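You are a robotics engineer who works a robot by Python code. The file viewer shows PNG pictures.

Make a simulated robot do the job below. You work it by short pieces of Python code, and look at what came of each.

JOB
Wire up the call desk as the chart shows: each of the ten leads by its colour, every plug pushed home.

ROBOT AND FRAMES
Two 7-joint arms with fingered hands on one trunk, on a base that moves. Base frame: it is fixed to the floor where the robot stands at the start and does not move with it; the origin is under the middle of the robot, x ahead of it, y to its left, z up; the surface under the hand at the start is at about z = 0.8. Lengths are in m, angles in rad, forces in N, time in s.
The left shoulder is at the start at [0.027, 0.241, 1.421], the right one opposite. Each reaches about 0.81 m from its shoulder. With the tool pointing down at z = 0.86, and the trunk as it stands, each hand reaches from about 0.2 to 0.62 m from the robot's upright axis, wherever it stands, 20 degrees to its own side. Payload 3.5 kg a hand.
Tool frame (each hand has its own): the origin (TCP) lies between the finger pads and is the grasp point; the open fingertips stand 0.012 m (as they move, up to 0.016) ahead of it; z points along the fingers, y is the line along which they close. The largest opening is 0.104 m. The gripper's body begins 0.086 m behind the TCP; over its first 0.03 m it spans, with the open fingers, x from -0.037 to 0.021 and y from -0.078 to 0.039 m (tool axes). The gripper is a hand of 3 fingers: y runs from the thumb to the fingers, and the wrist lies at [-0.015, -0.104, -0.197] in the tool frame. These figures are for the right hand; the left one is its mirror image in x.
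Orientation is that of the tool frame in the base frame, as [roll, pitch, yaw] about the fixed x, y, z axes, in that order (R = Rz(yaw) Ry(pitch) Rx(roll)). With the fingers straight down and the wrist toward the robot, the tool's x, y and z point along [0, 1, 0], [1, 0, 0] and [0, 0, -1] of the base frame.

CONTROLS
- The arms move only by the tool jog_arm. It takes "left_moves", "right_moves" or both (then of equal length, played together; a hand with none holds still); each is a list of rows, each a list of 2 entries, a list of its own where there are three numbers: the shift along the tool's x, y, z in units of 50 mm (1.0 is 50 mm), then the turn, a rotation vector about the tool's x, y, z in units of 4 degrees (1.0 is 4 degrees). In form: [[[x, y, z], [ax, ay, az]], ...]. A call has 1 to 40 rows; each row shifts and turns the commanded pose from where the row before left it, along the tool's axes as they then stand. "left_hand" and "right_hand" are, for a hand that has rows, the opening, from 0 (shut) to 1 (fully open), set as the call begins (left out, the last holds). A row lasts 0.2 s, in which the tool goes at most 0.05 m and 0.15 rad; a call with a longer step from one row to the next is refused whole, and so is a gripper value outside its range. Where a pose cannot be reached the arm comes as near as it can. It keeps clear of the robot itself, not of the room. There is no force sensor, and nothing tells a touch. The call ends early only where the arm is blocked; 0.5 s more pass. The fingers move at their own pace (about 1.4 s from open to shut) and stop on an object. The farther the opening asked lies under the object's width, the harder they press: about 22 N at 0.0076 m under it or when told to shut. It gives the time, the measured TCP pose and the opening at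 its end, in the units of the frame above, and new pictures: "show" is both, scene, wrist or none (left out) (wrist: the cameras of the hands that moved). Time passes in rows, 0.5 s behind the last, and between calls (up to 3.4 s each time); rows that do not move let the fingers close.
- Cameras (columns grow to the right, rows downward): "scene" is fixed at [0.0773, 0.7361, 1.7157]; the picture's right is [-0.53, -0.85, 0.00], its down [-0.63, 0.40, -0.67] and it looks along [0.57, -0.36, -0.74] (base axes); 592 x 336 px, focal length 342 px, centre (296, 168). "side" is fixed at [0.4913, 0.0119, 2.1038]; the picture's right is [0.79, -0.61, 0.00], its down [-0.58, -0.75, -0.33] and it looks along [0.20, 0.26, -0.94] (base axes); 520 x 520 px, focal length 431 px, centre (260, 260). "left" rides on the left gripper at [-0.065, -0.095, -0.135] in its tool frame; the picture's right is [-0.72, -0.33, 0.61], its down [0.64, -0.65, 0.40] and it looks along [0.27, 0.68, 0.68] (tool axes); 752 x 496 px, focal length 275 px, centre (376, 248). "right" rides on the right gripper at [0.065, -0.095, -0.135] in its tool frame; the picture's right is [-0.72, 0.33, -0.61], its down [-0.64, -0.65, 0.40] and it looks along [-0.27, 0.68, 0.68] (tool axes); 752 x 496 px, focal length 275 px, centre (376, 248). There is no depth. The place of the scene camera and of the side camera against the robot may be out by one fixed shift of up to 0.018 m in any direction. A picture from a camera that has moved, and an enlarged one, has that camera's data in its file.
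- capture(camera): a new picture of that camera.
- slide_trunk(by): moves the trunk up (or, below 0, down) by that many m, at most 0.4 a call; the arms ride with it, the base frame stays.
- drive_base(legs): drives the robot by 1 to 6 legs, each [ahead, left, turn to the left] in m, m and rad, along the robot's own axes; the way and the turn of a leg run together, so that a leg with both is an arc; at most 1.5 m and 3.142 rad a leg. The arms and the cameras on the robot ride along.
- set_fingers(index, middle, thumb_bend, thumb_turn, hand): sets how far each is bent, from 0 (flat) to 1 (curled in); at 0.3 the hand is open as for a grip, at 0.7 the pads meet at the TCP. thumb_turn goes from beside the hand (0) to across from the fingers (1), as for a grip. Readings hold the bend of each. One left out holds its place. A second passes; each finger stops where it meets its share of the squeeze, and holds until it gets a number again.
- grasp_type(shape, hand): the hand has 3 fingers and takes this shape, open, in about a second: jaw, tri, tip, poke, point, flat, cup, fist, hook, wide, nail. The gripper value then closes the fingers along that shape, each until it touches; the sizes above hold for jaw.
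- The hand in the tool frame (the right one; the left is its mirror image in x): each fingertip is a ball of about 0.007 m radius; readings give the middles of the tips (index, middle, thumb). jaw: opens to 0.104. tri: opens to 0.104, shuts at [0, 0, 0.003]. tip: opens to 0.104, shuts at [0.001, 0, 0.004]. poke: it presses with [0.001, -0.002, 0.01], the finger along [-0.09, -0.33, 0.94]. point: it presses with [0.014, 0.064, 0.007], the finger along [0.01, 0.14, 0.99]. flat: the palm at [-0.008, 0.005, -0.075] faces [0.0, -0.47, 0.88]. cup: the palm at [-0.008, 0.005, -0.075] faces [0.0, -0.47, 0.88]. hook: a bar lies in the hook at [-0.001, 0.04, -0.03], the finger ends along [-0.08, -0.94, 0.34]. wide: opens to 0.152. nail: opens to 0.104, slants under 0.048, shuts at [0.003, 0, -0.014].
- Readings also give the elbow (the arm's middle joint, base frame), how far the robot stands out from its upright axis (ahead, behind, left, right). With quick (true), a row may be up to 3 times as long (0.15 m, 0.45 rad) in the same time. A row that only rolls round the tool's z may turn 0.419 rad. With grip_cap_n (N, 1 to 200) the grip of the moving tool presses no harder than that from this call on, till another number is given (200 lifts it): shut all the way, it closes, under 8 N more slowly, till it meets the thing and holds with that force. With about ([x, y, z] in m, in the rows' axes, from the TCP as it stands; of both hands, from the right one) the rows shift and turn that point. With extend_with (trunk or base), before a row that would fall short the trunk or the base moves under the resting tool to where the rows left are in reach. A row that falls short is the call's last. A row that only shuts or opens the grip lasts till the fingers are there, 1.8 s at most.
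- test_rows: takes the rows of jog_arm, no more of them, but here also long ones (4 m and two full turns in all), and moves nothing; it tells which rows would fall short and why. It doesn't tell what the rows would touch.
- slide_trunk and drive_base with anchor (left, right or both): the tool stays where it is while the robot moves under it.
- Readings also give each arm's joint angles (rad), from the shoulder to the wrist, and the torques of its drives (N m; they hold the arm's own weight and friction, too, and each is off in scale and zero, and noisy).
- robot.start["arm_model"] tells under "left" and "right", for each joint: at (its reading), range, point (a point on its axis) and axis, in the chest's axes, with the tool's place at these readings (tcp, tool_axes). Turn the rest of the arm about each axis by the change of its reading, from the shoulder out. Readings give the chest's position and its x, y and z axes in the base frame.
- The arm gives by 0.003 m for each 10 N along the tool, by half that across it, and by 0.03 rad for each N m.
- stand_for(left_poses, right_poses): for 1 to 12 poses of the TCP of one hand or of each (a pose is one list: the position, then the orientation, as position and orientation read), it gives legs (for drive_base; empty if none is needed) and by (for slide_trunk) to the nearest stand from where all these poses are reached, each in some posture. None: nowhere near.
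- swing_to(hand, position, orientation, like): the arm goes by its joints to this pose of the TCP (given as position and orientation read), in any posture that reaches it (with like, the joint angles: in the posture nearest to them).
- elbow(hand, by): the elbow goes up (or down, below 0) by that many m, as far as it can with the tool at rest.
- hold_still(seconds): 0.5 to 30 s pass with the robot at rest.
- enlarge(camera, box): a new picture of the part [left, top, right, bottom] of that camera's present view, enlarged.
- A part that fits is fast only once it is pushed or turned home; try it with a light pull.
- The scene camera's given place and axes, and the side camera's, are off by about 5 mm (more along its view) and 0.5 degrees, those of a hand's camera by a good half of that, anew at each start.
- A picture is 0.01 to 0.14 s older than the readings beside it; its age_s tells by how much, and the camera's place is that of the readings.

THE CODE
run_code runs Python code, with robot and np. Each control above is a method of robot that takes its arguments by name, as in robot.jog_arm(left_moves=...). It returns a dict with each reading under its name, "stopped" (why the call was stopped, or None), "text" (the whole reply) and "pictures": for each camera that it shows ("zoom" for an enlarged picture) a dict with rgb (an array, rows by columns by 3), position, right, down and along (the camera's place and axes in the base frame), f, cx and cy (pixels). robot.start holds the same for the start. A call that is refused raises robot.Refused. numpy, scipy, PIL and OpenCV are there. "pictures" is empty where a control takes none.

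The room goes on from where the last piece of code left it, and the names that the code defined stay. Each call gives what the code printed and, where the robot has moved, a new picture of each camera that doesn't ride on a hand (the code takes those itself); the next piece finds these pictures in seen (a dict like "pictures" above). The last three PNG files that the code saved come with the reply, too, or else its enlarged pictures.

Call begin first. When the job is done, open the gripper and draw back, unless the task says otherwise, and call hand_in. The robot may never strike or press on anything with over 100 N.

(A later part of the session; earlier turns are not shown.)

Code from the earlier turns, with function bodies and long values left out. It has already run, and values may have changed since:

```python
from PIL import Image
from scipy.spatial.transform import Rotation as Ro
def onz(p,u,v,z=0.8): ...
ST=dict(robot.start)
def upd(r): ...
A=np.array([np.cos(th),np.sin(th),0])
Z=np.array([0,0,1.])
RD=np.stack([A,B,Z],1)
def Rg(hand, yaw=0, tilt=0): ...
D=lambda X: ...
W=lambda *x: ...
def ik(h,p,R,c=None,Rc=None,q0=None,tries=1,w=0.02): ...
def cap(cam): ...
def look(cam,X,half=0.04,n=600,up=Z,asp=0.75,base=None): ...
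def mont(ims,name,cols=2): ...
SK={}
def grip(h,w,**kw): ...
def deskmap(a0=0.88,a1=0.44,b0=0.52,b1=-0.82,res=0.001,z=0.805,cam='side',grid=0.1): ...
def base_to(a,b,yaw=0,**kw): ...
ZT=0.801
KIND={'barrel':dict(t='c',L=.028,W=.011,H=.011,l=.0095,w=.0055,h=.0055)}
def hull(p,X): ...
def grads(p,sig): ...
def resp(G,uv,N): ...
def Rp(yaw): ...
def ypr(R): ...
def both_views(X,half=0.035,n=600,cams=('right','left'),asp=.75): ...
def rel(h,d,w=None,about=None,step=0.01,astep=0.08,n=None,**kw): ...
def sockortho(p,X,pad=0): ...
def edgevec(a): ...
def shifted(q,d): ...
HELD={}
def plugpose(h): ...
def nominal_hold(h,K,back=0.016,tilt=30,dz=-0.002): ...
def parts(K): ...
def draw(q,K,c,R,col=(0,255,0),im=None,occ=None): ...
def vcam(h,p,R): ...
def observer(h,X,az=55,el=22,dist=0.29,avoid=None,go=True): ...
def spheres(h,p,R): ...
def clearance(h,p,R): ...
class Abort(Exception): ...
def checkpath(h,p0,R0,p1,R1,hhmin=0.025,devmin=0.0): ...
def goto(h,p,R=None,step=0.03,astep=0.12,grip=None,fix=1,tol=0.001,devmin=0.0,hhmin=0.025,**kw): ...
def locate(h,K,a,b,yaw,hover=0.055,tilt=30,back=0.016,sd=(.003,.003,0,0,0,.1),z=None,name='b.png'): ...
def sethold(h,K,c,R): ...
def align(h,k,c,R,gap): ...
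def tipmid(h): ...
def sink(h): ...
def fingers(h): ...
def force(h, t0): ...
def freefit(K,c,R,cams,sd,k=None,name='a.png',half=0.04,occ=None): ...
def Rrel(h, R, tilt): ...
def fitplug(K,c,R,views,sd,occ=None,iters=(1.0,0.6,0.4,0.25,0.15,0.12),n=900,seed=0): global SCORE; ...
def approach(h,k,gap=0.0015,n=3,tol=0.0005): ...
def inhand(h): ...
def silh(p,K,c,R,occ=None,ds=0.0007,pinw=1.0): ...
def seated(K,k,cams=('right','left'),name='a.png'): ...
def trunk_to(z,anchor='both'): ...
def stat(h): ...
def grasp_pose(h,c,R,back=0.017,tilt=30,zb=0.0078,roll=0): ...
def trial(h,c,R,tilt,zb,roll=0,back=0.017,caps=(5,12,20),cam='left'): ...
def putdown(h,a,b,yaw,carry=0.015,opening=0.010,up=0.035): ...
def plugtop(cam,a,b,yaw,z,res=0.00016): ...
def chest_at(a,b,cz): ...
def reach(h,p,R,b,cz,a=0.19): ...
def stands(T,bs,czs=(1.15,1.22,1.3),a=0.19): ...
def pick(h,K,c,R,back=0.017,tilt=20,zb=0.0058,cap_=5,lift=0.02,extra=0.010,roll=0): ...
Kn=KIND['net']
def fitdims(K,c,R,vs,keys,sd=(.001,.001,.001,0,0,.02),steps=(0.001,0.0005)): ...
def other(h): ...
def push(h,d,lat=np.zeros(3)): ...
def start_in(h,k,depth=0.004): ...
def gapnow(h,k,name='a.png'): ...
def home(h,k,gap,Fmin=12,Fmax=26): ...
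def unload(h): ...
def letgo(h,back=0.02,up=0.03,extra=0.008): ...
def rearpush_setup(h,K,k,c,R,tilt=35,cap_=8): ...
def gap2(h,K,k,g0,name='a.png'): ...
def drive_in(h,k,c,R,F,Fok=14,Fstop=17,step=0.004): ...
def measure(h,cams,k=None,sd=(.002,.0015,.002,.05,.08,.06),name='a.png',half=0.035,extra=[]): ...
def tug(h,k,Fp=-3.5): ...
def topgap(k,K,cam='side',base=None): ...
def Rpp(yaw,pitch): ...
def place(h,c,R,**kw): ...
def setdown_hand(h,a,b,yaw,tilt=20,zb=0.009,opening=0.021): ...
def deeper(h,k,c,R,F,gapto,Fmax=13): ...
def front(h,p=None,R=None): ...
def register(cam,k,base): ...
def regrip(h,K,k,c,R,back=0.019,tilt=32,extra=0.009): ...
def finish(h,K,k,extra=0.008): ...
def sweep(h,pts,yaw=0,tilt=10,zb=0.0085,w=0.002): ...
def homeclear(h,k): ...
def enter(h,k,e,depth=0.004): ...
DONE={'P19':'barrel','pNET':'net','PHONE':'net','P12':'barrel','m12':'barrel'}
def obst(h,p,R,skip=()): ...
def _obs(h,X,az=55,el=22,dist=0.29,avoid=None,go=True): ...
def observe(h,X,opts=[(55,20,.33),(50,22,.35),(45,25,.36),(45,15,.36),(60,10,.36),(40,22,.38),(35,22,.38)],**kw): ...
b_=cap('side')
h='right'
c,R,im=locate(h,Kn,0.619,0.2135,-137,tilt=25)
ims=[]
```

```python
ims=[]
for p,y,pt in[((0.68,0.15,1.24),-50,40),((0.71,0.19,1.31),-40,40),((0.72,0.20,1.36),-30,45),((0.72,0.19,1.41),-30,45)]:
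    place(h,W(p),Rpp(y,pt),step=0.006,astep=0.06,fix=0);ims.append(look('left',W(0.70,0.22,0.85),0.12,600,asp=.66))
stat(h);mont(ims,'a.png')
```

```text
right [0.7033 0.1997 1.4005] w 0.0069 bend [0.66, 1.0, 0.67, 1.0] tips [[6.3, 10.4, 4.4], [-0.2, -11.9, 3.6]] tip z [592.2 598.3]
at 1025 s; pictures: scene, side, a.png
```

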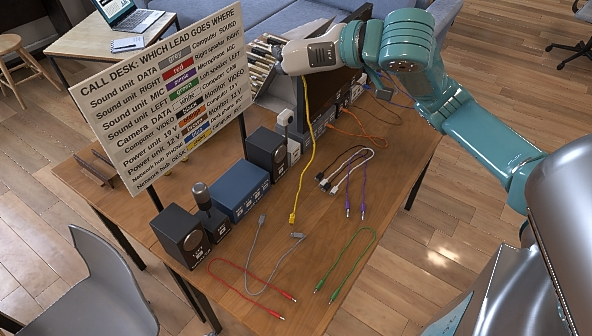

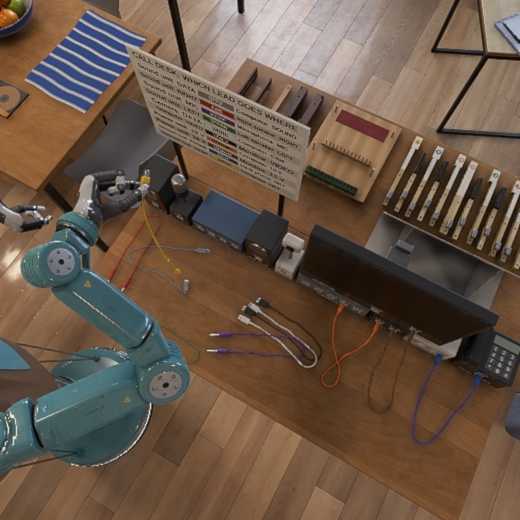

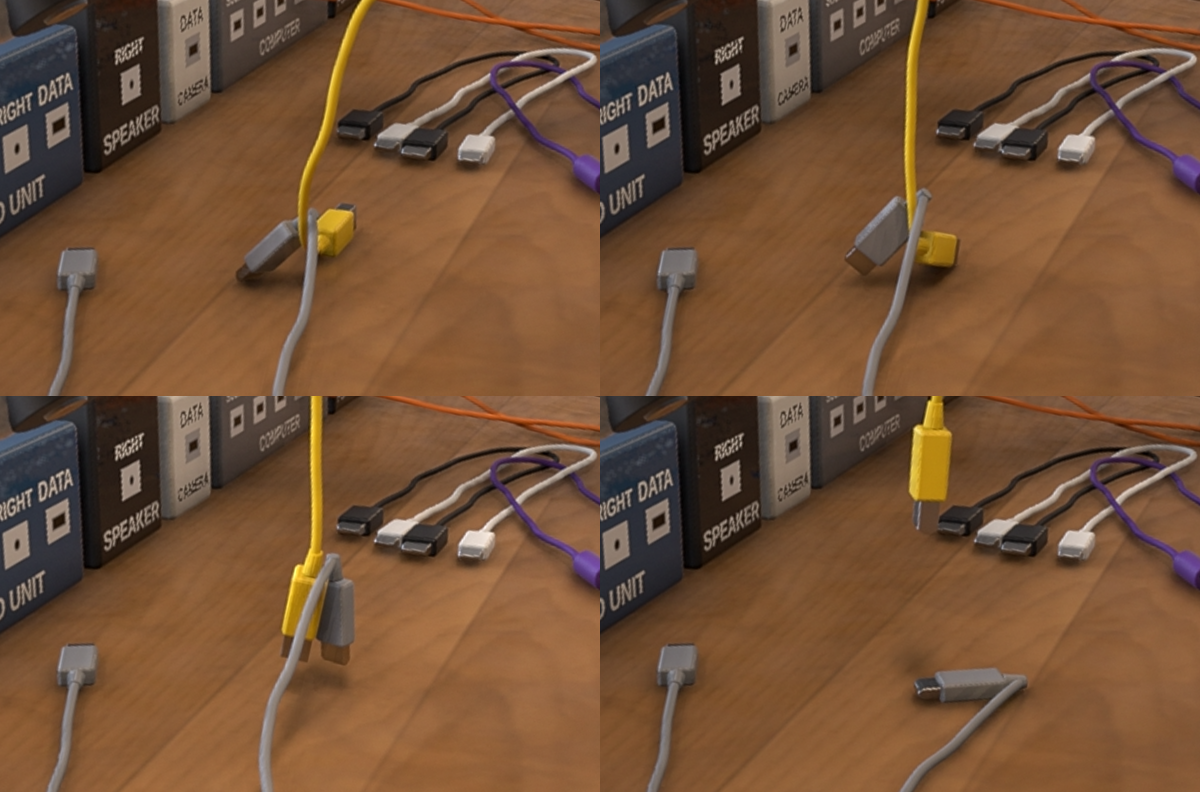

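```python
place(h,W(0.70,0.17,1.43),Rpp(-15,40),step=0.006,astep=0.06,fix=0)
goto('left',W(0.60,0.62,1.05),Rg('left',0,35),fix=0)
base_to(0.08,-0.22);stat(h)
upd(robot.hold_still(seconds=5))
c,R=plugpose(h);print(D(c),ST['right_joint angles'])
mont([look('scene',W(0.6,-0.5,0.95),0.3,600),look('right',c,0.035,600)],'a.png')
```

```text
base at [ 0.0801 -0.2332] 0.1
right [ 0.6033 -0.4953  1.4204] w 0.0061 bend [0.65, 1.0, 0.67, 1.0] tips [[0.9, 11.1, 4.5], [1.0, -12.5, 3.1]] tip z [616.7 617.2]
[ 0.6212 -0.5028  1.4293] [1.372, 0.829, -0.403, 2.004, 1.138, -1.468, -0.859]
at 1041 s; pictures: scene, side, a.png
```

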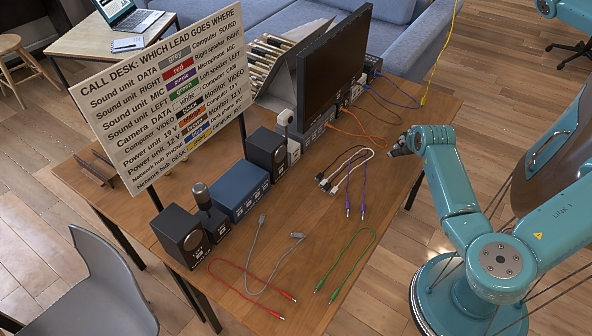

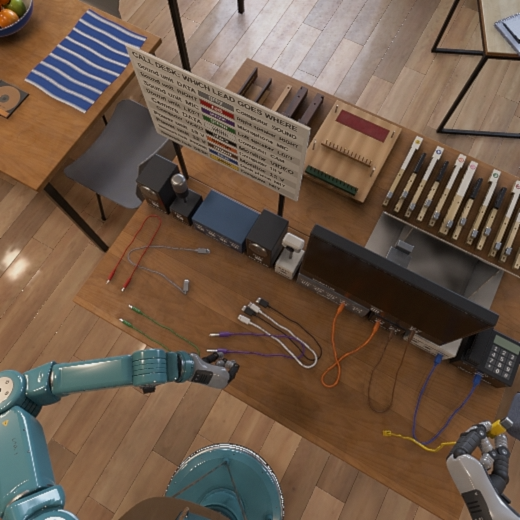

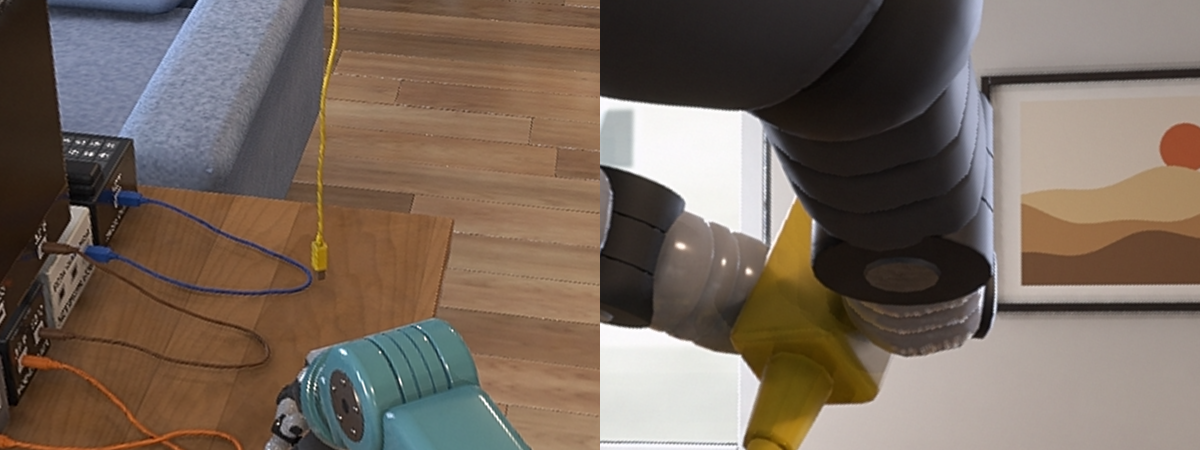

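```python
goto('left',W(0.56,0.08,1.03),Rg('left',0,35),fix=0)
for p,y,pt in[((0.62,-0.57,1.41),-15,40),((0.62,-0.57,1.345),-15,40),((0.61,-0.49,1.23),-15,30),((0.61,-0.38,1.09),-10,15),((0.65,-0.30,0.96),0,0),((0.70,-0.29,0.89),0,0)]:
    place(h,W(p),Rpp(y,pt),step=0.009,astep=0.06,fix=0)
stat(h)
base_to(0.2,-0.18,anchor='both');trunk_to(1.17)
k='NET'
observe('left',SK[k])
place(h,SK[k]-A*0.08+Z*0.03,RD,step=0.01,fix=0);grip(h,0,grip_cap_n=20)
c,R,vs=measure(h,[h,other(h)],None,sd=(.002,.002,.002,.08,.15,.12));print(homeclear(h,k))
deskmap(a0=0.88,a1=0.45,b0=-0.1,b1=-0.8,res=0.0008).save('b.png')
```

```text
right [ 0.6795 -0.2887  0.8964] w 0.008 bend [0.65, 1.0, 0.66, 1.0] tips [[0.1, 11.6, 5.3], [0.0, -12.8, 1.6]] tip z [90.6 93.9]
base at [ 0.203  -0.1793] -0.4
chest [ 0.2404 -0.1786  1.2294]
  plug [ 0.7756 -0.2968  0.8739] ypr [-2.8  9.  -5.9] grip (array([-21.1,   1.1,   1.9]), np.float64(24.8))
[11.  9. 14. 13.  6.  7. 14. 23. 31.]
at 1073 s; pictures: scene, side, a.png, b.png
```

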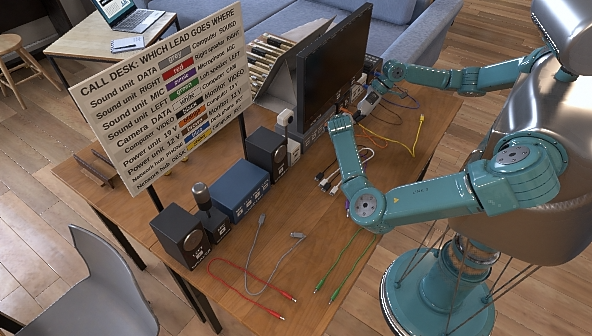

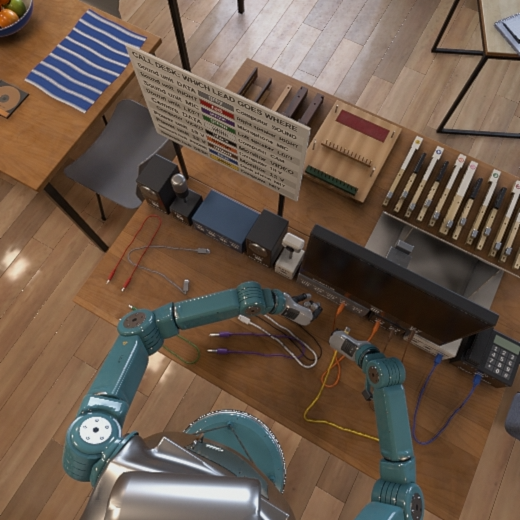

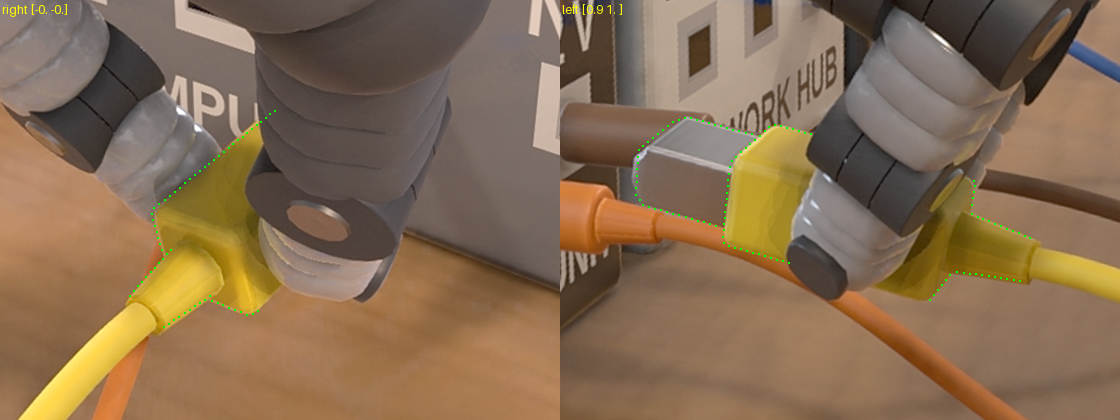

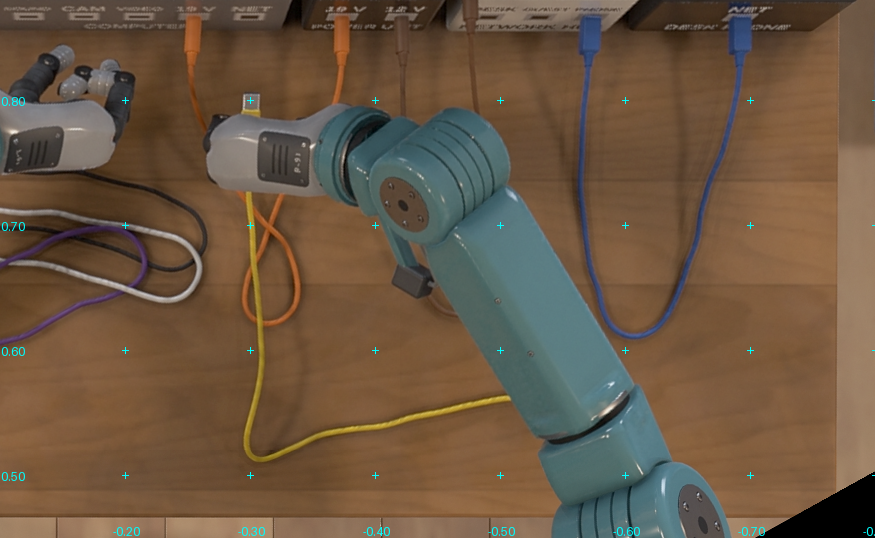

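```python
trunk_to(1.165)
def precheck(h,k):
    K=HELD[h]['K'];Rt=RD@HELD[h]['R'].T
    if K['t']=='c':
        x=HELD[h]['R'][:,0];up=Rg(h,0,HELD[h].get('tilt',30)).T@Z;y=np.cross(up,x);y/=np.linalg.norm(y)
        Rt=RD@Ro.from_euler('x',HELD[h].get('roll',0)*(1 if h=='right' else -1),degrees=True).as_matrix()@np.stack([x,y,np.cross(x,y)],1).T
    p=SK[k]-Rt@HELD[h]['c'];q,e,m=ik(h,p+A*0.012,Rt)
    P,r=spheres(h,p,Rt);print('elbow %.2f err %.3f margin %.2f'%(q[3],e,m),'front',front(h,p,Rt).min(),'hands %.3f'%clearance(h,p,Rt)[0],'obst %.3f'%obst(h,p,Rt,skip=[x for x in DONE if np.linalg.norm(SK[x]-SK[k])<0.05]))
    if q[3]<0.6 or e>0.01: raise Abort('reach')
precheck(h,k)
place(h,SK[k]-A*0.05+Z*0.008,RD,step=0.01,fix=0)
c,R,e=approach(h,k,gap=0.002)
if np.hypot(e[1],e[2])<0.0012:
    c,R,F=enter(h,k,e)
    c,R,F=drive_in(h,k,c,R,F,Fok=14,Fstop=19,step=0.004)
```

```text
chest [ 0.2583 -0.1782  1.1662]
elbow 0.87 err 0.000 margin 0.74 front 6.0 hands 0.052 obst 0.023
  tip [-6.6  0.2 -0.5] gap 19.4 ypr [0.9 0.1 0.1] grip [-18.9   1.7   2.8] reg 0.26 0.52
  tip [-1.9  1.3  0.9] gap 14.7 ypr [ 2.1 -0.2  0.2] grip [-21.    0.7   2.3] reg 0.27 0.49
  tip [-1.8  0.6  1.2] gap 14.6 ypr [1.2 0.9 0.2] grip [-20.1  -0.    2.4] reg 0.34 0.49
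  tip [-2.5  0.5  0.4] gap 15.3 ypr [ 0.4 -0.2 -0.1] grip [-20.3   0.2   2.8] reg 0.31 0.49
 pushed 6.5 F [ 3.6  1.6 -1.1] w 0.0092
  tip [2.3 0.4 0. ] gap 10.5 ypr [0.1 0.7 0.1] grip [-18.4   0.    1.3] reg 0.35 0.45
 pushed 4.0 F [ 4.2 -0.7 -0.1] w 0.0075
  tip [ 6.  -0.2 -0.2] gap 6.8 ypr [-2.9 -0.1 -0.2] grip [-19.7  -0.2   1.9] reg 0.33 0.39
 pushed 4.0 F [ 6.9 -2.2  0.1] w 0.0074
  tip [ 7.8 -0.4 -0.6] gap 5.0 ypr [-2.  -1.8  0.3] grip [-20.2   0.5   1.9] reg 0.30 0.38
 pushed 4.0 F [13.  -1.8 -0.8] w 0.0074
  tip [ 9.  -0.3 -0.1] gap 3.8 ypr [-1.6 -0.1  0.2] grip [-18.4  -1.2   4. ] reg 0.33 0.36
 pushed 4.0 F [12.4 -1.2 -0.2] w 0.007
  tip [13.2 -0.3 -0.3] gap -0.4 ypr [ 0.6 -1.4 -0.4] grip [-19.5  -0.4   2.4] reg 0.35 0.31
 pushed 3.0 F [18.3  0.4 -3.3] w 0.0075
  tip [13.4 -0.9 -0.5] gap -0.6 ypr [-0.5 -0.4 -0.2] grip [-18.   -0.3   3.4] reg 0.34 0.31
at 1086 s; pictures: scene, side, b.png, a.png
```

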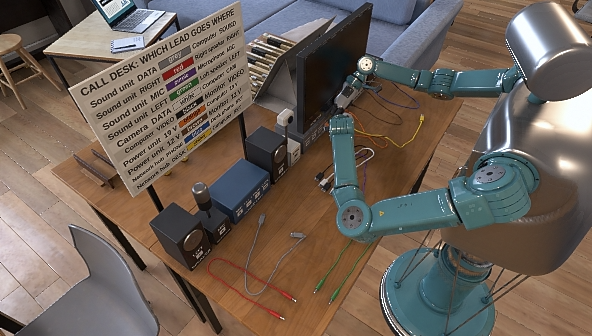

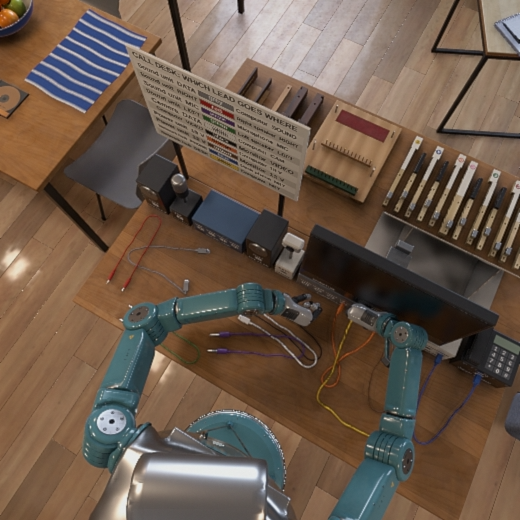

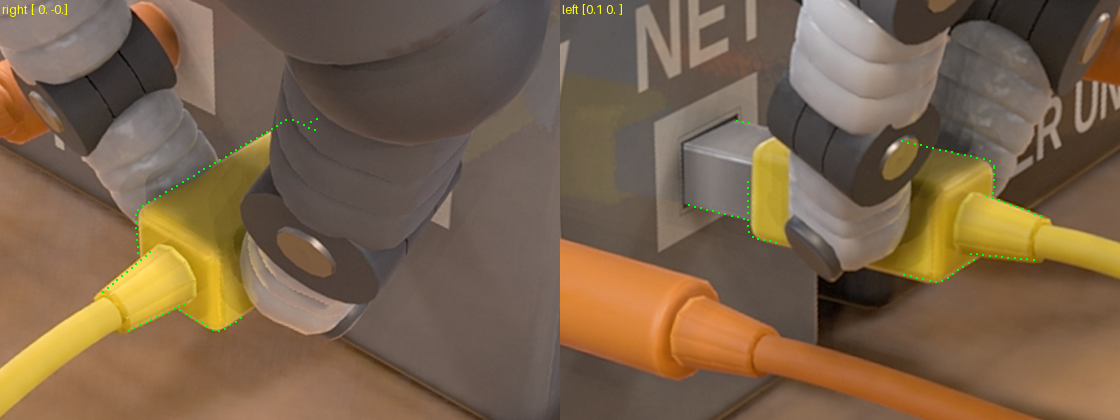

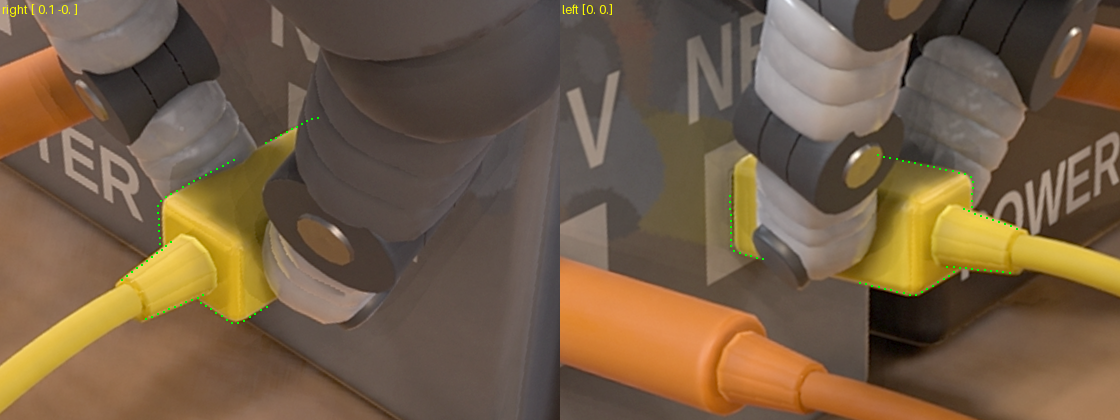

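```python
c,R=finish(h,Kn,k)
DONE['NET']='net'
print(DONE)
try: print(topgap('NET',Kn))
except Exception as ex: print(ex)
deskmap(0.44,0.90,-0.78,0.0,0.001).save('c.png')
```

```text
pushed 1.5 F [17.8  1.  -3. ] w 0.0075
plug [ 0.8553 -0.2964  0.8408] [-0.3 -0.5 -0. ] tip-socket [ 2.02 -0.18 -0.23] shoulder [-0.08 -0.16 -0.21]
{'P19': 'barrel', 'pNET': 'net', 'PHONE': 'net', 'P12': 'barrel', 'm12': 'barrel', 'c19': 'barrel', 'NET': 'net'}
<PIL.Image.Image image mode=RGB size=300x417 at 0x7F5743C11450>
Traceback (most recent call last):
  File "code113", line 6, in <module>
    deskmap(0.44,0.90,-0.78,0.0,0.001).save('c.png')
    ~~~~~~~^^^^^^^^^^^^^^^^^^^^^^^^^^^
  File "code14", line 19, in deskmap
    base=cap(cam);nx=int(round((b0-b1)/res));ny=int(round((a0-a1)/res));out=np.zeros((ny,nx,3),np.uint8);T=400
                                                                            ~~~~~~~~^^^^^^^^^^^^^^^^^^^^
ValueError: negative dimensions are not allowed
at 1091 s; pictures: scene, side, a.png
```

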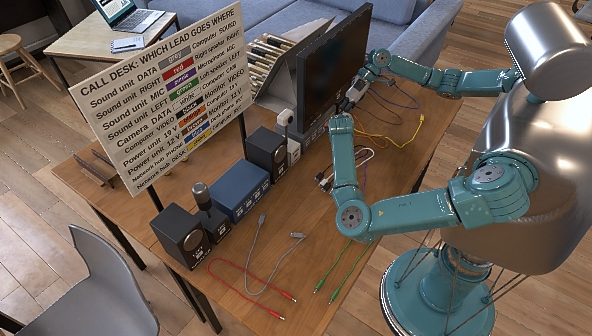

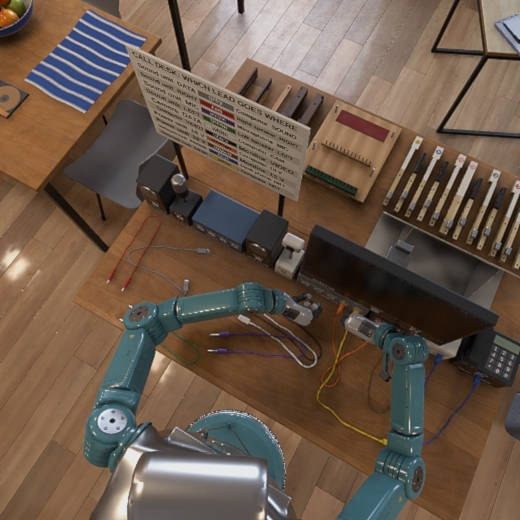

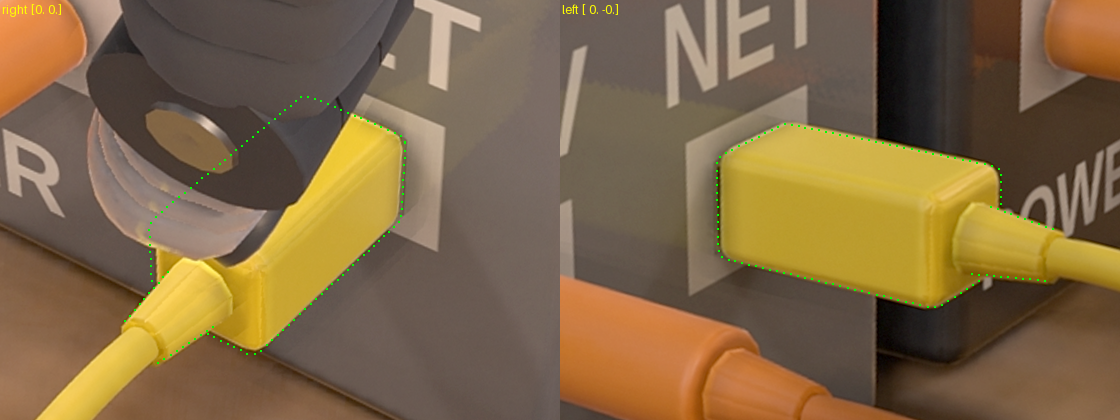

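```python
print(KIND)
stat('left');stat('right')
```

```text
{'barrel': {'t': 'c', 'L': 0.028, 'W': 0.011, 'H': 0.011, 'l': 0.009, 'w': 0.0055, 'h': 0.0055, 'c': 0.0009, 'boot': (0.0076, 0.0052, 0.01)}, 'net': {'t': 'b', 'L': 0.028, 'W': 0.0138, 'H': 0.012, 'l': 0.0128, 'w': 0.0117, 'h': 0.008, 'boot': (0.0076, 0.0052, 0.01), 'e': 0.0009}, 'usb': {'t': 'b', 'L': 0.028, 'W': 0.016, 'H': 0.01, 'l': 0.009, 'w': 0.012, 'h': 0.0045, 'boot': (0.0076, 0.0052, 0.01), 'e': 0.001}, 'hdmi': {'t': 'b', 'L': 0.028, 'W': 0.02, 'H': 0.011, 'l': 0.009, 'w': 0.014, 'h': 0.0045, 'boot': (0.0076, 0.0052, 0.01), 'e': 0.001}, 'mic': {'t': 'c', 'L': 0.028, 'W': 0.014, 'H': 0.014, 'l': 0.03, 'w': 0.00635, 'h': 0.00635, 'boot': (0.0076, 0.0052, 0.01)}, 'jack': {'t': 'c', 'L': 0.028, 'W': 0.01, 'H': 0.01, 'l': 0.0135, 'w': 0.0035, 'h': 0.0035, 'boot': (0.0076, 0.0052, 0.01)}}
left [ 0.7948 -0.17    0.9181] w 0.0187 bend [0.62, 0.93, 0.63, 1.0] tips [[-1.1, 17.1, 4.1], [-0.8, -18.5, 2.9]] tip z [113.5 114.7]
right [ 0.7965 -0.2996  0.8911] w 0.0217 bend [0.61, 0.93, 0.62, 1.0] tips [[-0.1, 18.0, 3.9], [-0.2, -19.2, 2.6]] tip z [88.3 85.6]
at 1091 s; pictures: none, as the robot has not moved
```

```python
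goto('left',W(0.70,-0.08,0.99),None,fix=0)
goto('right',W(0.70,-0.36,0.98),None,fix=0)
stat('left');stat('right')
deskmap(0.88,0.44,0.1,-0.80).save('c.png')
topgap('NET',Kn).save('b.png')
```

```text
left [ 0.7005 -0.0773  0.9901] w 0.0187 bend [0.62, 0.93, 0.63, 1.0] tips [[-1.1, 17.1, 4.1], [-0.8, -18.5, 2.9]] tip z [185.6 186.6]
right [ 0.7025 -0.359   0.9763] w 0.0217 bend [0.61, 0.93, 0.62, 1.0] tips [[-0.1, 18.0, 3.9], [-0.2, -19.2, 2.6]] tip z [173.5 170.8]
at 1094 s; pictures: scene, side, c.png, b.png
```

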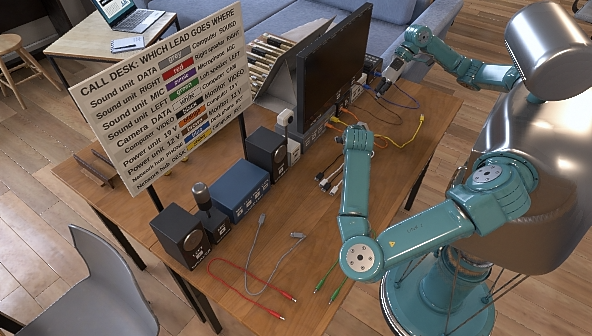

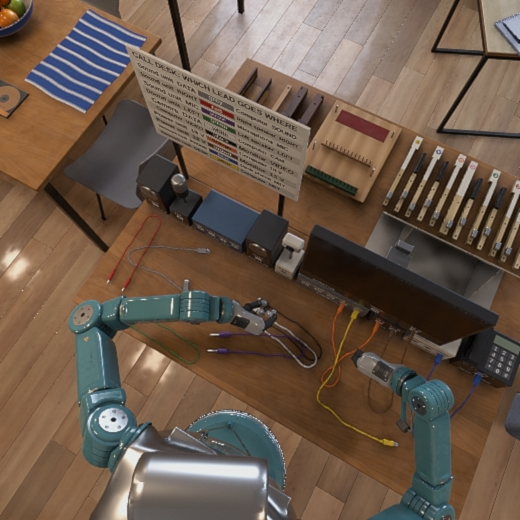

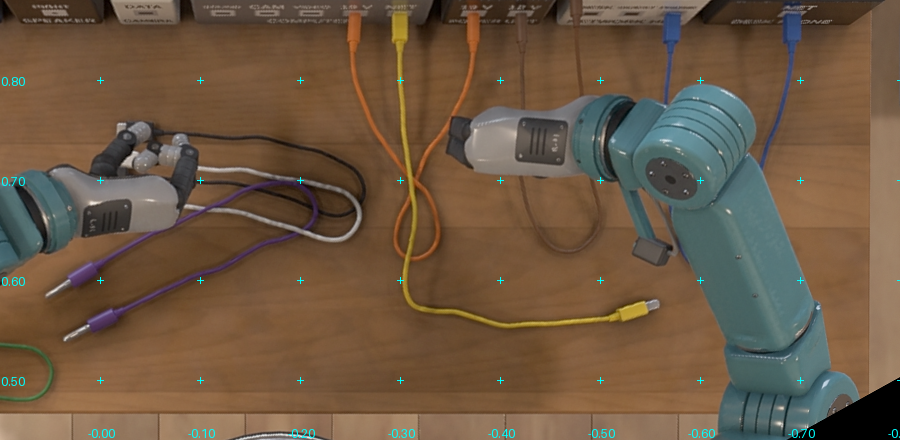

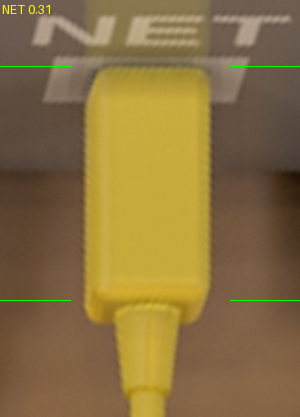

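```python
h='right';k='DESK'
c=W(0.573,-0.546,ZT+0.006);R=Rp(-76)
p1,R1=grasp_pose(h,c,R,0.019,35,0.007)
R2=Rg(h,0,35);p2=SK[k]-A*0.019-R2@tipmid(h)
stands([(h,p1,R1),(h,p2,R2)],[-0.25,-0.3,-0.35,-0.4,-0.45],czs=(1.16,1.22,1.28))
for t in (30,35,40,45):
    R2=Rg(h,0,t);p2=SK[k]-A*0.019-R2@tipmid(h);print(t,obst(h,p2,R2),front(h,p2,R2))
```

```text
1.16 -0.25:[0.05, 0.82] | -0.30:[0.1, 0.87] | -0.35:[0.18, 0.88] | -0.40:[0.29, 0.87] | -0.45:[0.27, 0.76]
1.22 -0.25:[0.28, 0.53] | -0.30:[0.32, 0.58] | -0.35:[0.39, 0.6] | -0.40:[0.45, 0.58] | -0.45:[0.36, 0.51]
1.28 -0.25:[0.51, 0.15] | -0.30:[0.55, 0.24] | -0.35:[0.61, 0.26] | -0.40:[0.52, 0.23] | -0.45:[0.42, 0.13]
30 -0.018909567351061026 [17. 18. 36. 36. 36. 40. 57. 77. 87.]
35 -0.02018011109073167 [ 20.  21.  45.  45.  47.  51.  72.  95. 106.]
40 -0.019577374634990097 [ 23.  24.  53.  53.  57.  62.  86. 112. 124.]
45 -0.01725382140672021 [ 26.  28.  61.  61.  67.  73.  99. 128. 142.]
at 1094 s; pictures: none, as the robot has not moved
```

```python
for t in (25,30,35,40,45):
    R2=Rg(h,0,t);p2=SK[k]-A*0.019-R2@tipmid(h);P,r=spheres(h,p2,R2)
    print(t,[round(float((np.linalg.norm(P-(SK['m12']-A*d),axis=1)-r).min()-0.0055),3) for d in (0.01,0.028,0.038)])
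v=look('left',W(0.78,-0.46,0.87),0.12,700);v2=look('scene',W(0.78,-0.46,0.87),0.14,700)
mont([Image.fromarray(v['rgb']),Image.fromarray(v2['rgb'])],'a.png')
```

```text
25 [0.003, -0.008, -0.011]
30 [0.008, -0.004, -0.008]
35 [0.014, 0.001, -0.005]
40 [0.019, 0.006, 0.0]
45 [0.024, 0.011, 0.005]
at 1094 s; pictures: a.png
```

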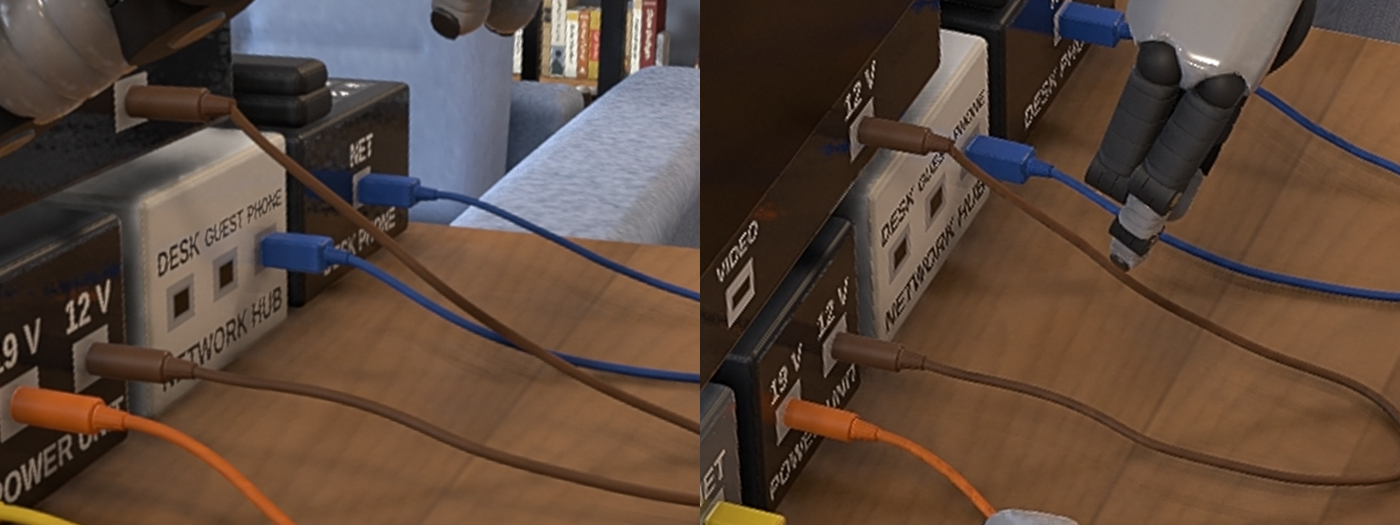

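```python
base_to(0.19,-0.37);trunk_to(1.25)
goto('left',W(0.68,-0.22,1.0),None,fix=0)
goto('right',W(0.60,-0.55,0.96),Rg('right',-40,35),fix=0)
c,R,im=locate(h,Kn,0.573,-0.546,-76,tilt=38,back=0.019,sd=(.004,.004,0,0,0,.12))
```

```text
base at [ 0.1887 -0.3716] -0.4
chest [ 0.2217 -0.3692  1.2501]
located [ 0.5747 -0.5478  0.807 ] [-71.4  -0.   -0. ] shift [ 1.7 -1.8  0. ]
at 1102 s; pictures: scene, side, b.png
```

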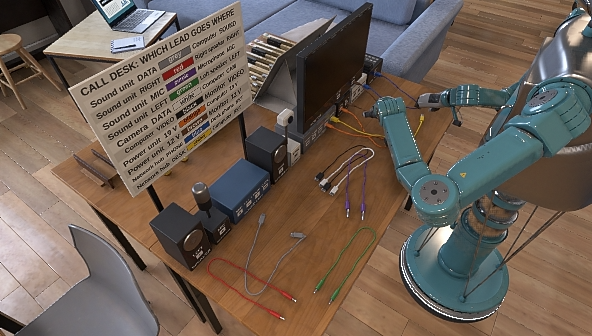

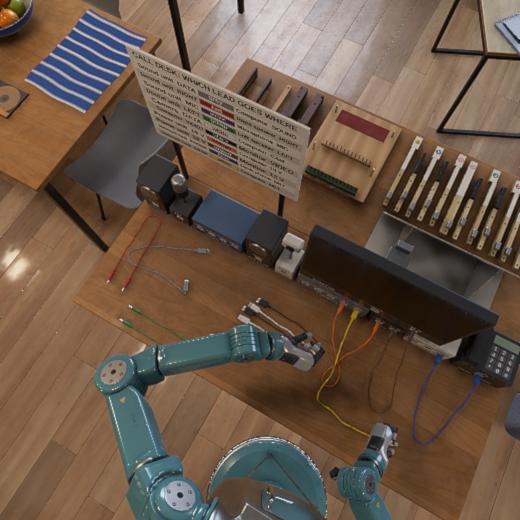

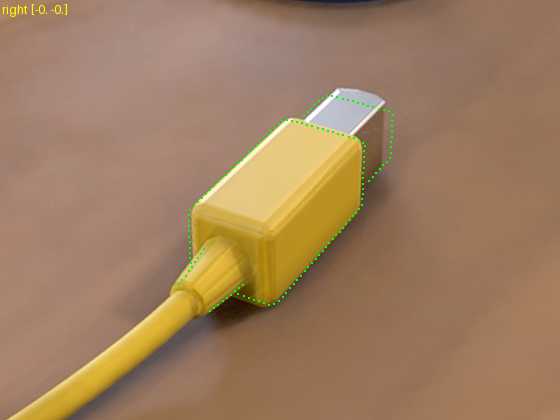

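```python
Kn2=dict(Kn,W=Kn['H'],H=Kn['W'],w=Kn['h'],h=Kn['w'])
vs=[look('right',c-R[:,0]*.008,0.03,560),look('left',c-R[:,0]*.008,0.035,560),look('side',c-R[:,0]*.008,0.04,560)]
c2=c.copy();c2[2]=ZT+Kn2['H']/2
c2,R2=fitplug(Kn2,c2,R,vs[:1],(.003,.003,0,0,0,.1));print(D(c2),ypr(R2))
mont([draw(v,Kn2,c2,R2) for v in vs],'a.png')
```

```text
[ 0.5736 -0.5468  0.8079] [-72.6  -0.    0. ]
at 1102 s; pictures: a.png
```

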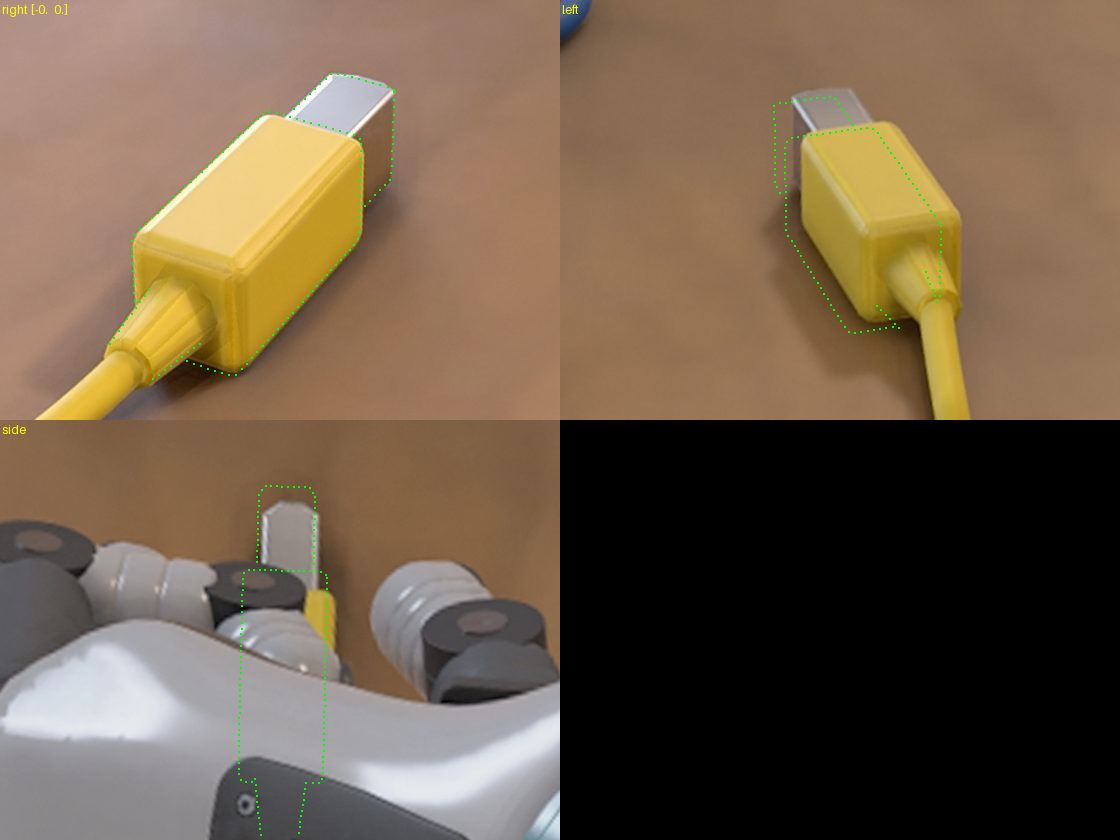

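```python
def rollover(h,K2,c,R,side,tilt=15,back=0.014,pre=0.001,d=0.003,dist=0.015,fi=0,opening=0.03):
    # K2: dims as it lies. side +1 rolls it to its left
    Rh=Rg(h,ypr(R)[0],tilt);f=Rp(ypr(R)[0]);lft=f[:,1]
    g=c-f[:,0]*back+lft*side*(K2['W']/2-d);g[2]=ZT+K2['H']+0.007
    grip(h,opening,grip_cap_n=10);t=np.array(ST[h+'_fingertips'])[fi]
    p=g-Rh@t
    goto(h,p+Z*0.02,Rh,fix=0);goto(h,p+Z*0.004,Rh,step=0.008,fix=1);T0=np.array(ST[h+'_joint torques'])
    goto(h,p-Z*pre,Rh,step=0.002,fix=0);F=force(h,T0);print(F);stat(h)
    for i in range(2):
        if F[2]<-1.5: break
        rel(h,-Z*0.0008);F=force(h,T0);print(F)
    rel(h,lft*side*dist,step=0.002);print(force(h,T0))
    rel(h,Z*0.04,step=0.008)
rollover(h,Kn2,c2,R2,-1)
l=Rp(ypr(R2)[0])[:,1];cc=D(c2-l*0.013)
c,R,im=locate(h,Kn,cc[0],cc[1],ypr(R2)[0],tilt=38,back=0.019,sd=(.004,.005,0,0,0,.15))
```

```text
[-0.3  0.9 -4.4]
right [ 0.5458 -0.5393  0.8268] w 0.0287 bend [0.58, 0.93, 0.59, 1.0] tips [[0.5, 21.3, 4.0], [0.1, -22.7, 2.3]] tip z [21.9 23.5]
[ 2.   1.5 -1.8]
located [ 0.5709 -0.5492  0.807 ] [-76.8  -0.    0. ] shift [9.7 1.5 0. ]
at 1111 s; pictures: scene, side, b.png
```

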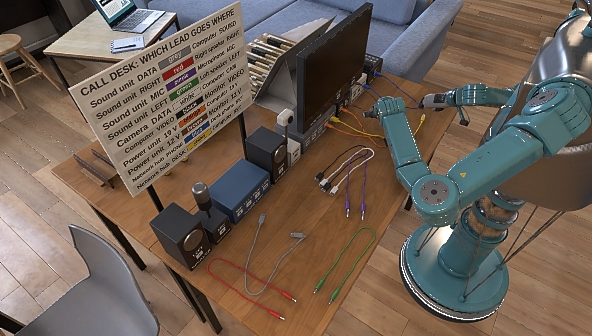

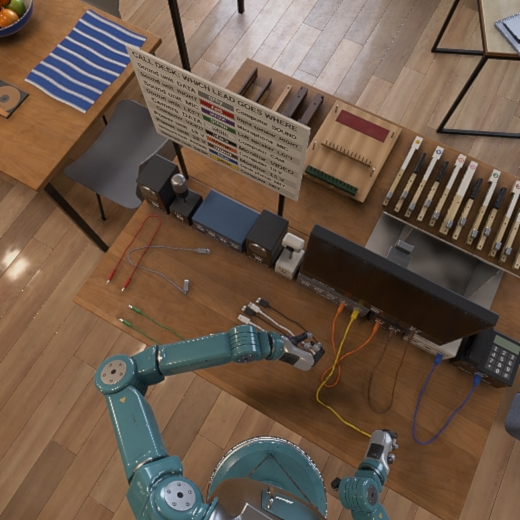

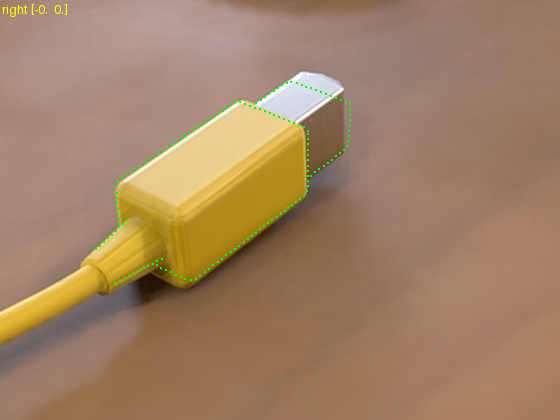

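```python
v=look('right',c-R[:,0]*.008,0.03,560);c2=c.copy();c2[2]=ZT+Kn2['H']/2
c2,R2=fitplug(Kn2,c2,R,[v],(.003,.003,0,0,0,.1));print(D(c2),ypr(R2))
def rollover(h,K2,c,R,side,tilt=15,back=0.014,pre=0.001,d=0.003,steps=((.005,0),(.005,0),(.005,.001),(.004,.002)),fi=0,opening=0.03,cams=('left','right')):
    Rh=Rg(h,ypr(R)[0],tilt);f=Rp(ypr(R)[0]);lft=f[:,1]
    g=c-f[:,0]*back+lft*side*(K2['W']/2-d);g[2]=ZT+K2['H']+0.007
    grip(h,opening,grip_cap_n=10);t=np.array(ST[h+'_fingertips'])[fi]
    p=g-Rh@t
    goto(h,p+Z*0.02,Rh,fix=0);goto(h,p+Z*0.004,Rh,step=0.008,fix=1);T0=np.array(ST[h+'_joint torques'])
    goto(h,p-Z*pre,Rh,step=0.002,fix=0);F=force(h,T0);print(F);stat(h)
    ims=[]
    def snap(): ims.extend([Image.fromarray(look(cam,c-f[:,0]*back+lft*side*0.006,0.035,360)['rgb']) for cam in cams])
    snap()
    for dl,dz in steps:
        rel(h,lft*side*dl-Z*dz,step=0.002);print(force(h,T0));stat(h);snap()
    rel(h,Z*0.04,step=0.008);snap();mont(ims,'a.png',4)
rollover(h,Kn2,c2,R2,-1)
```

```text
[ 0.569  -0.5479  0.8079] [-77.7   0.    0. ]
[ 1.7  2.  -8.3]
right [ 0.5425 -0.5369  0.826 ] w 0.0302 bend [0.59, 0.93, 0.59, 1.0] tips [[0.3, 21.4, 4.1], [-0.2, -23.2, 3.1]] tip z [21.1 22. ]
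[-2.8 -1.5 -7.6]
right [ 0.5401 -0.5377  0.8267] w 0.028 bend [0.56, 0.93, 0.59, 1.0] tips [[-0.7, 24.1, 4.9], [-0.2, -23.2, 3.1]] tip z [21.5 22.4]
[ 2.7 -0.4 -2.9]
right [ 0.5324 -0.5398  0.8221] w 0.0294 bend [0.62, 0.93, 0.59, 1.0] tips [[1.0, 18.7, 2.4], [-0.2, -23.2, 3.1]] tip z [18.6 18.1]
[-0.9 -1.2  0.1]
right [ 0.5276 -0.5403  0.8235] w 0.0296 bend [0.58, 0.93, 0.59, 1.0] tips [[0.2, 21.6, 3.7], [-0.2, -23.2, 3.1]] tip z [18.9 19.5]
[ 0.9 -0.1 -1.4]
right [ 0.5233 -0.5429  0.8208] w 0.0295 bend [0.58, 0.93, 0.59, 1.0] tips [[0.2, 21.6, 3.7], [-0.2, -23.2, 3.1]] tip z [16.2 16.8]
at 1122 s; pictures: scene, side, a.png
```

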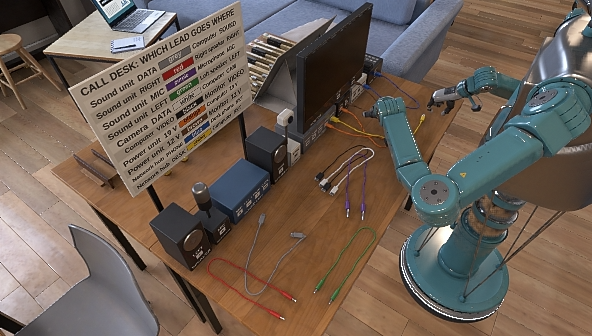

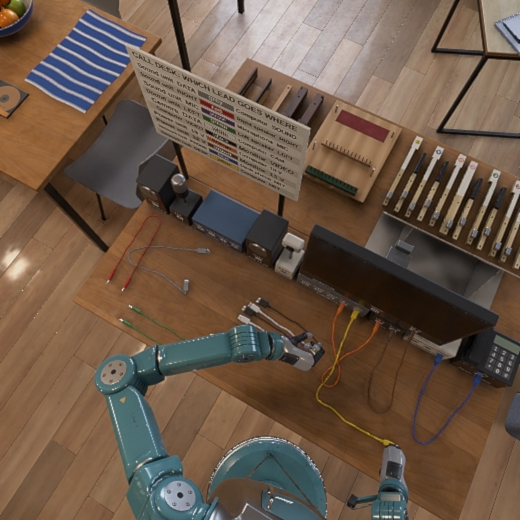

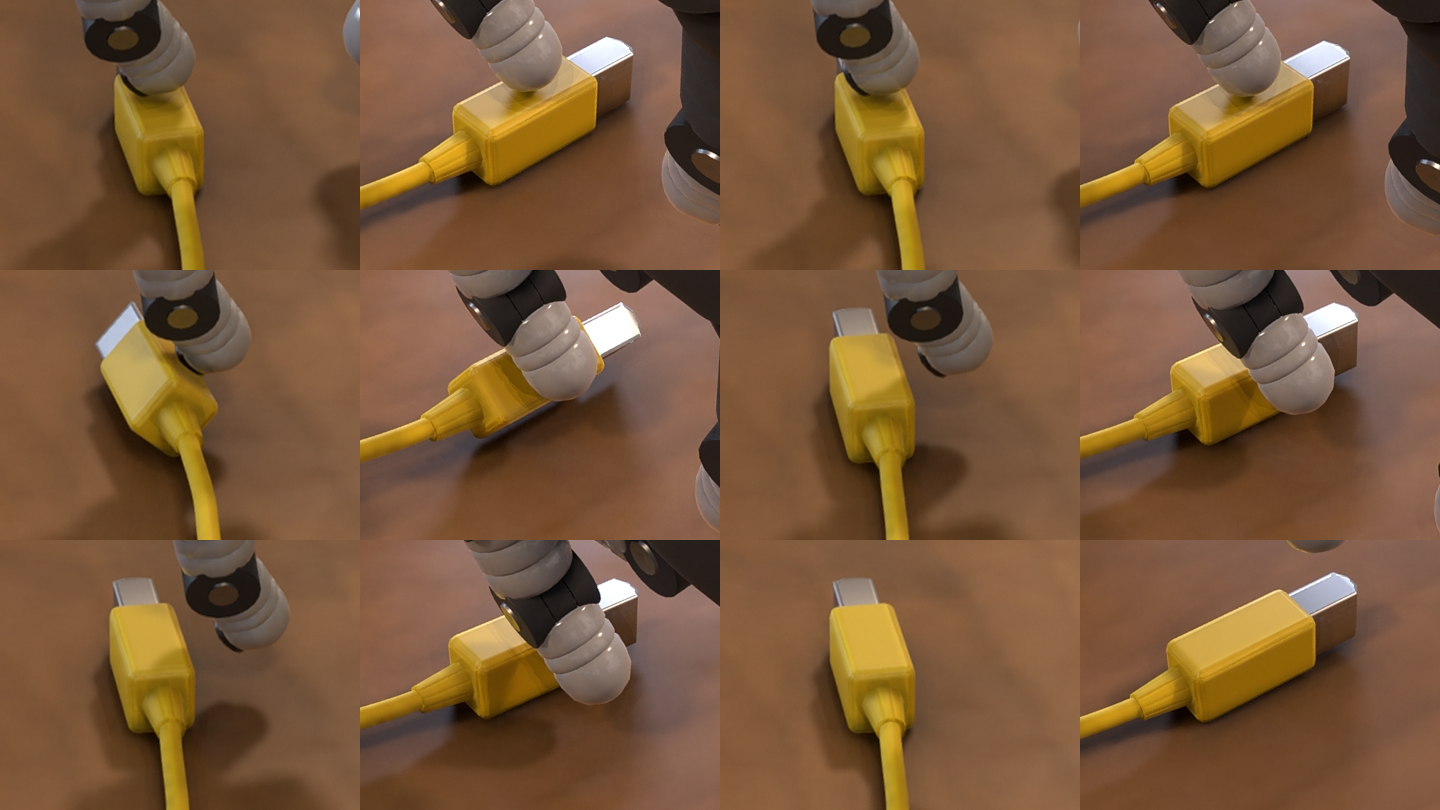

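```python
v=look('right',c2-R2[:,0]*.008,0.03,560)
c2,R2=fitplug(Kn2,c2,R2,[v],(.003,.004,0,0,0,.1));print(D(c2),ypr(R2))
rollover(h,Kn2,c2,R2,+1,fi=2,d=0.0035,pre=0.0006,steps=((.005,0),(.005,0),(.004,.001),(.004,.002)))
```

```text
[ 0.5694 -0.5484  0.8079] [-79.3   0.   -0. ]
[ 2.8  0.8 -2.6]
right [ 0.5934 -0.5293  0.8272] w 0.0302 bend [0.58, 0.93, 0.59, 1.0] tips [[0.2, 21.6, 3.7], [-0.7, -24.4, 3.4]] tip z [22.6 23.1]
[ 2.4  1.  -2.5]
right [ 0.5965 -0.5284  0.8269] w 0.0317 bend [0.58, 0.93, 0.57, 1.0] tips [[0.2, 21.6, 3.7], [-0.1, -21.7, 2.4]] tip z [22.2 23.7]
[-1.2 -0.1  0.3]
right [ 0.6024 -0.5273  0.8254] w 0.0303 bend [0.58, 0.93, 0.59, 1.0] tips [[0.2, 21.6, 3.7], [1.5, -22.7, 2.8]] tip z [20.7 21.4]
[ 2.4  1.4 -0.3]
right [ 0.6068 -0.5258  0.8252] w 0.0315 bend [0.58, 0.93, 0.58, 1.0] tips [[0.2, 21.6, 3.7], [-0.6, -24.0, 3.0]] tip z [20.5 21.5]
[ 3.4  2.  -1.1]
right [ 0.6085 -0.5252  0.8221] w 0.0313 bend [0.58, 0.93, 0.58, 1.0] tips [[0.2, 21.6, 3.7], [0.0, -23.0, 2.4]] tip z [17.4 18.9]
at 1132 s; pictures: scene, side, a.png
```

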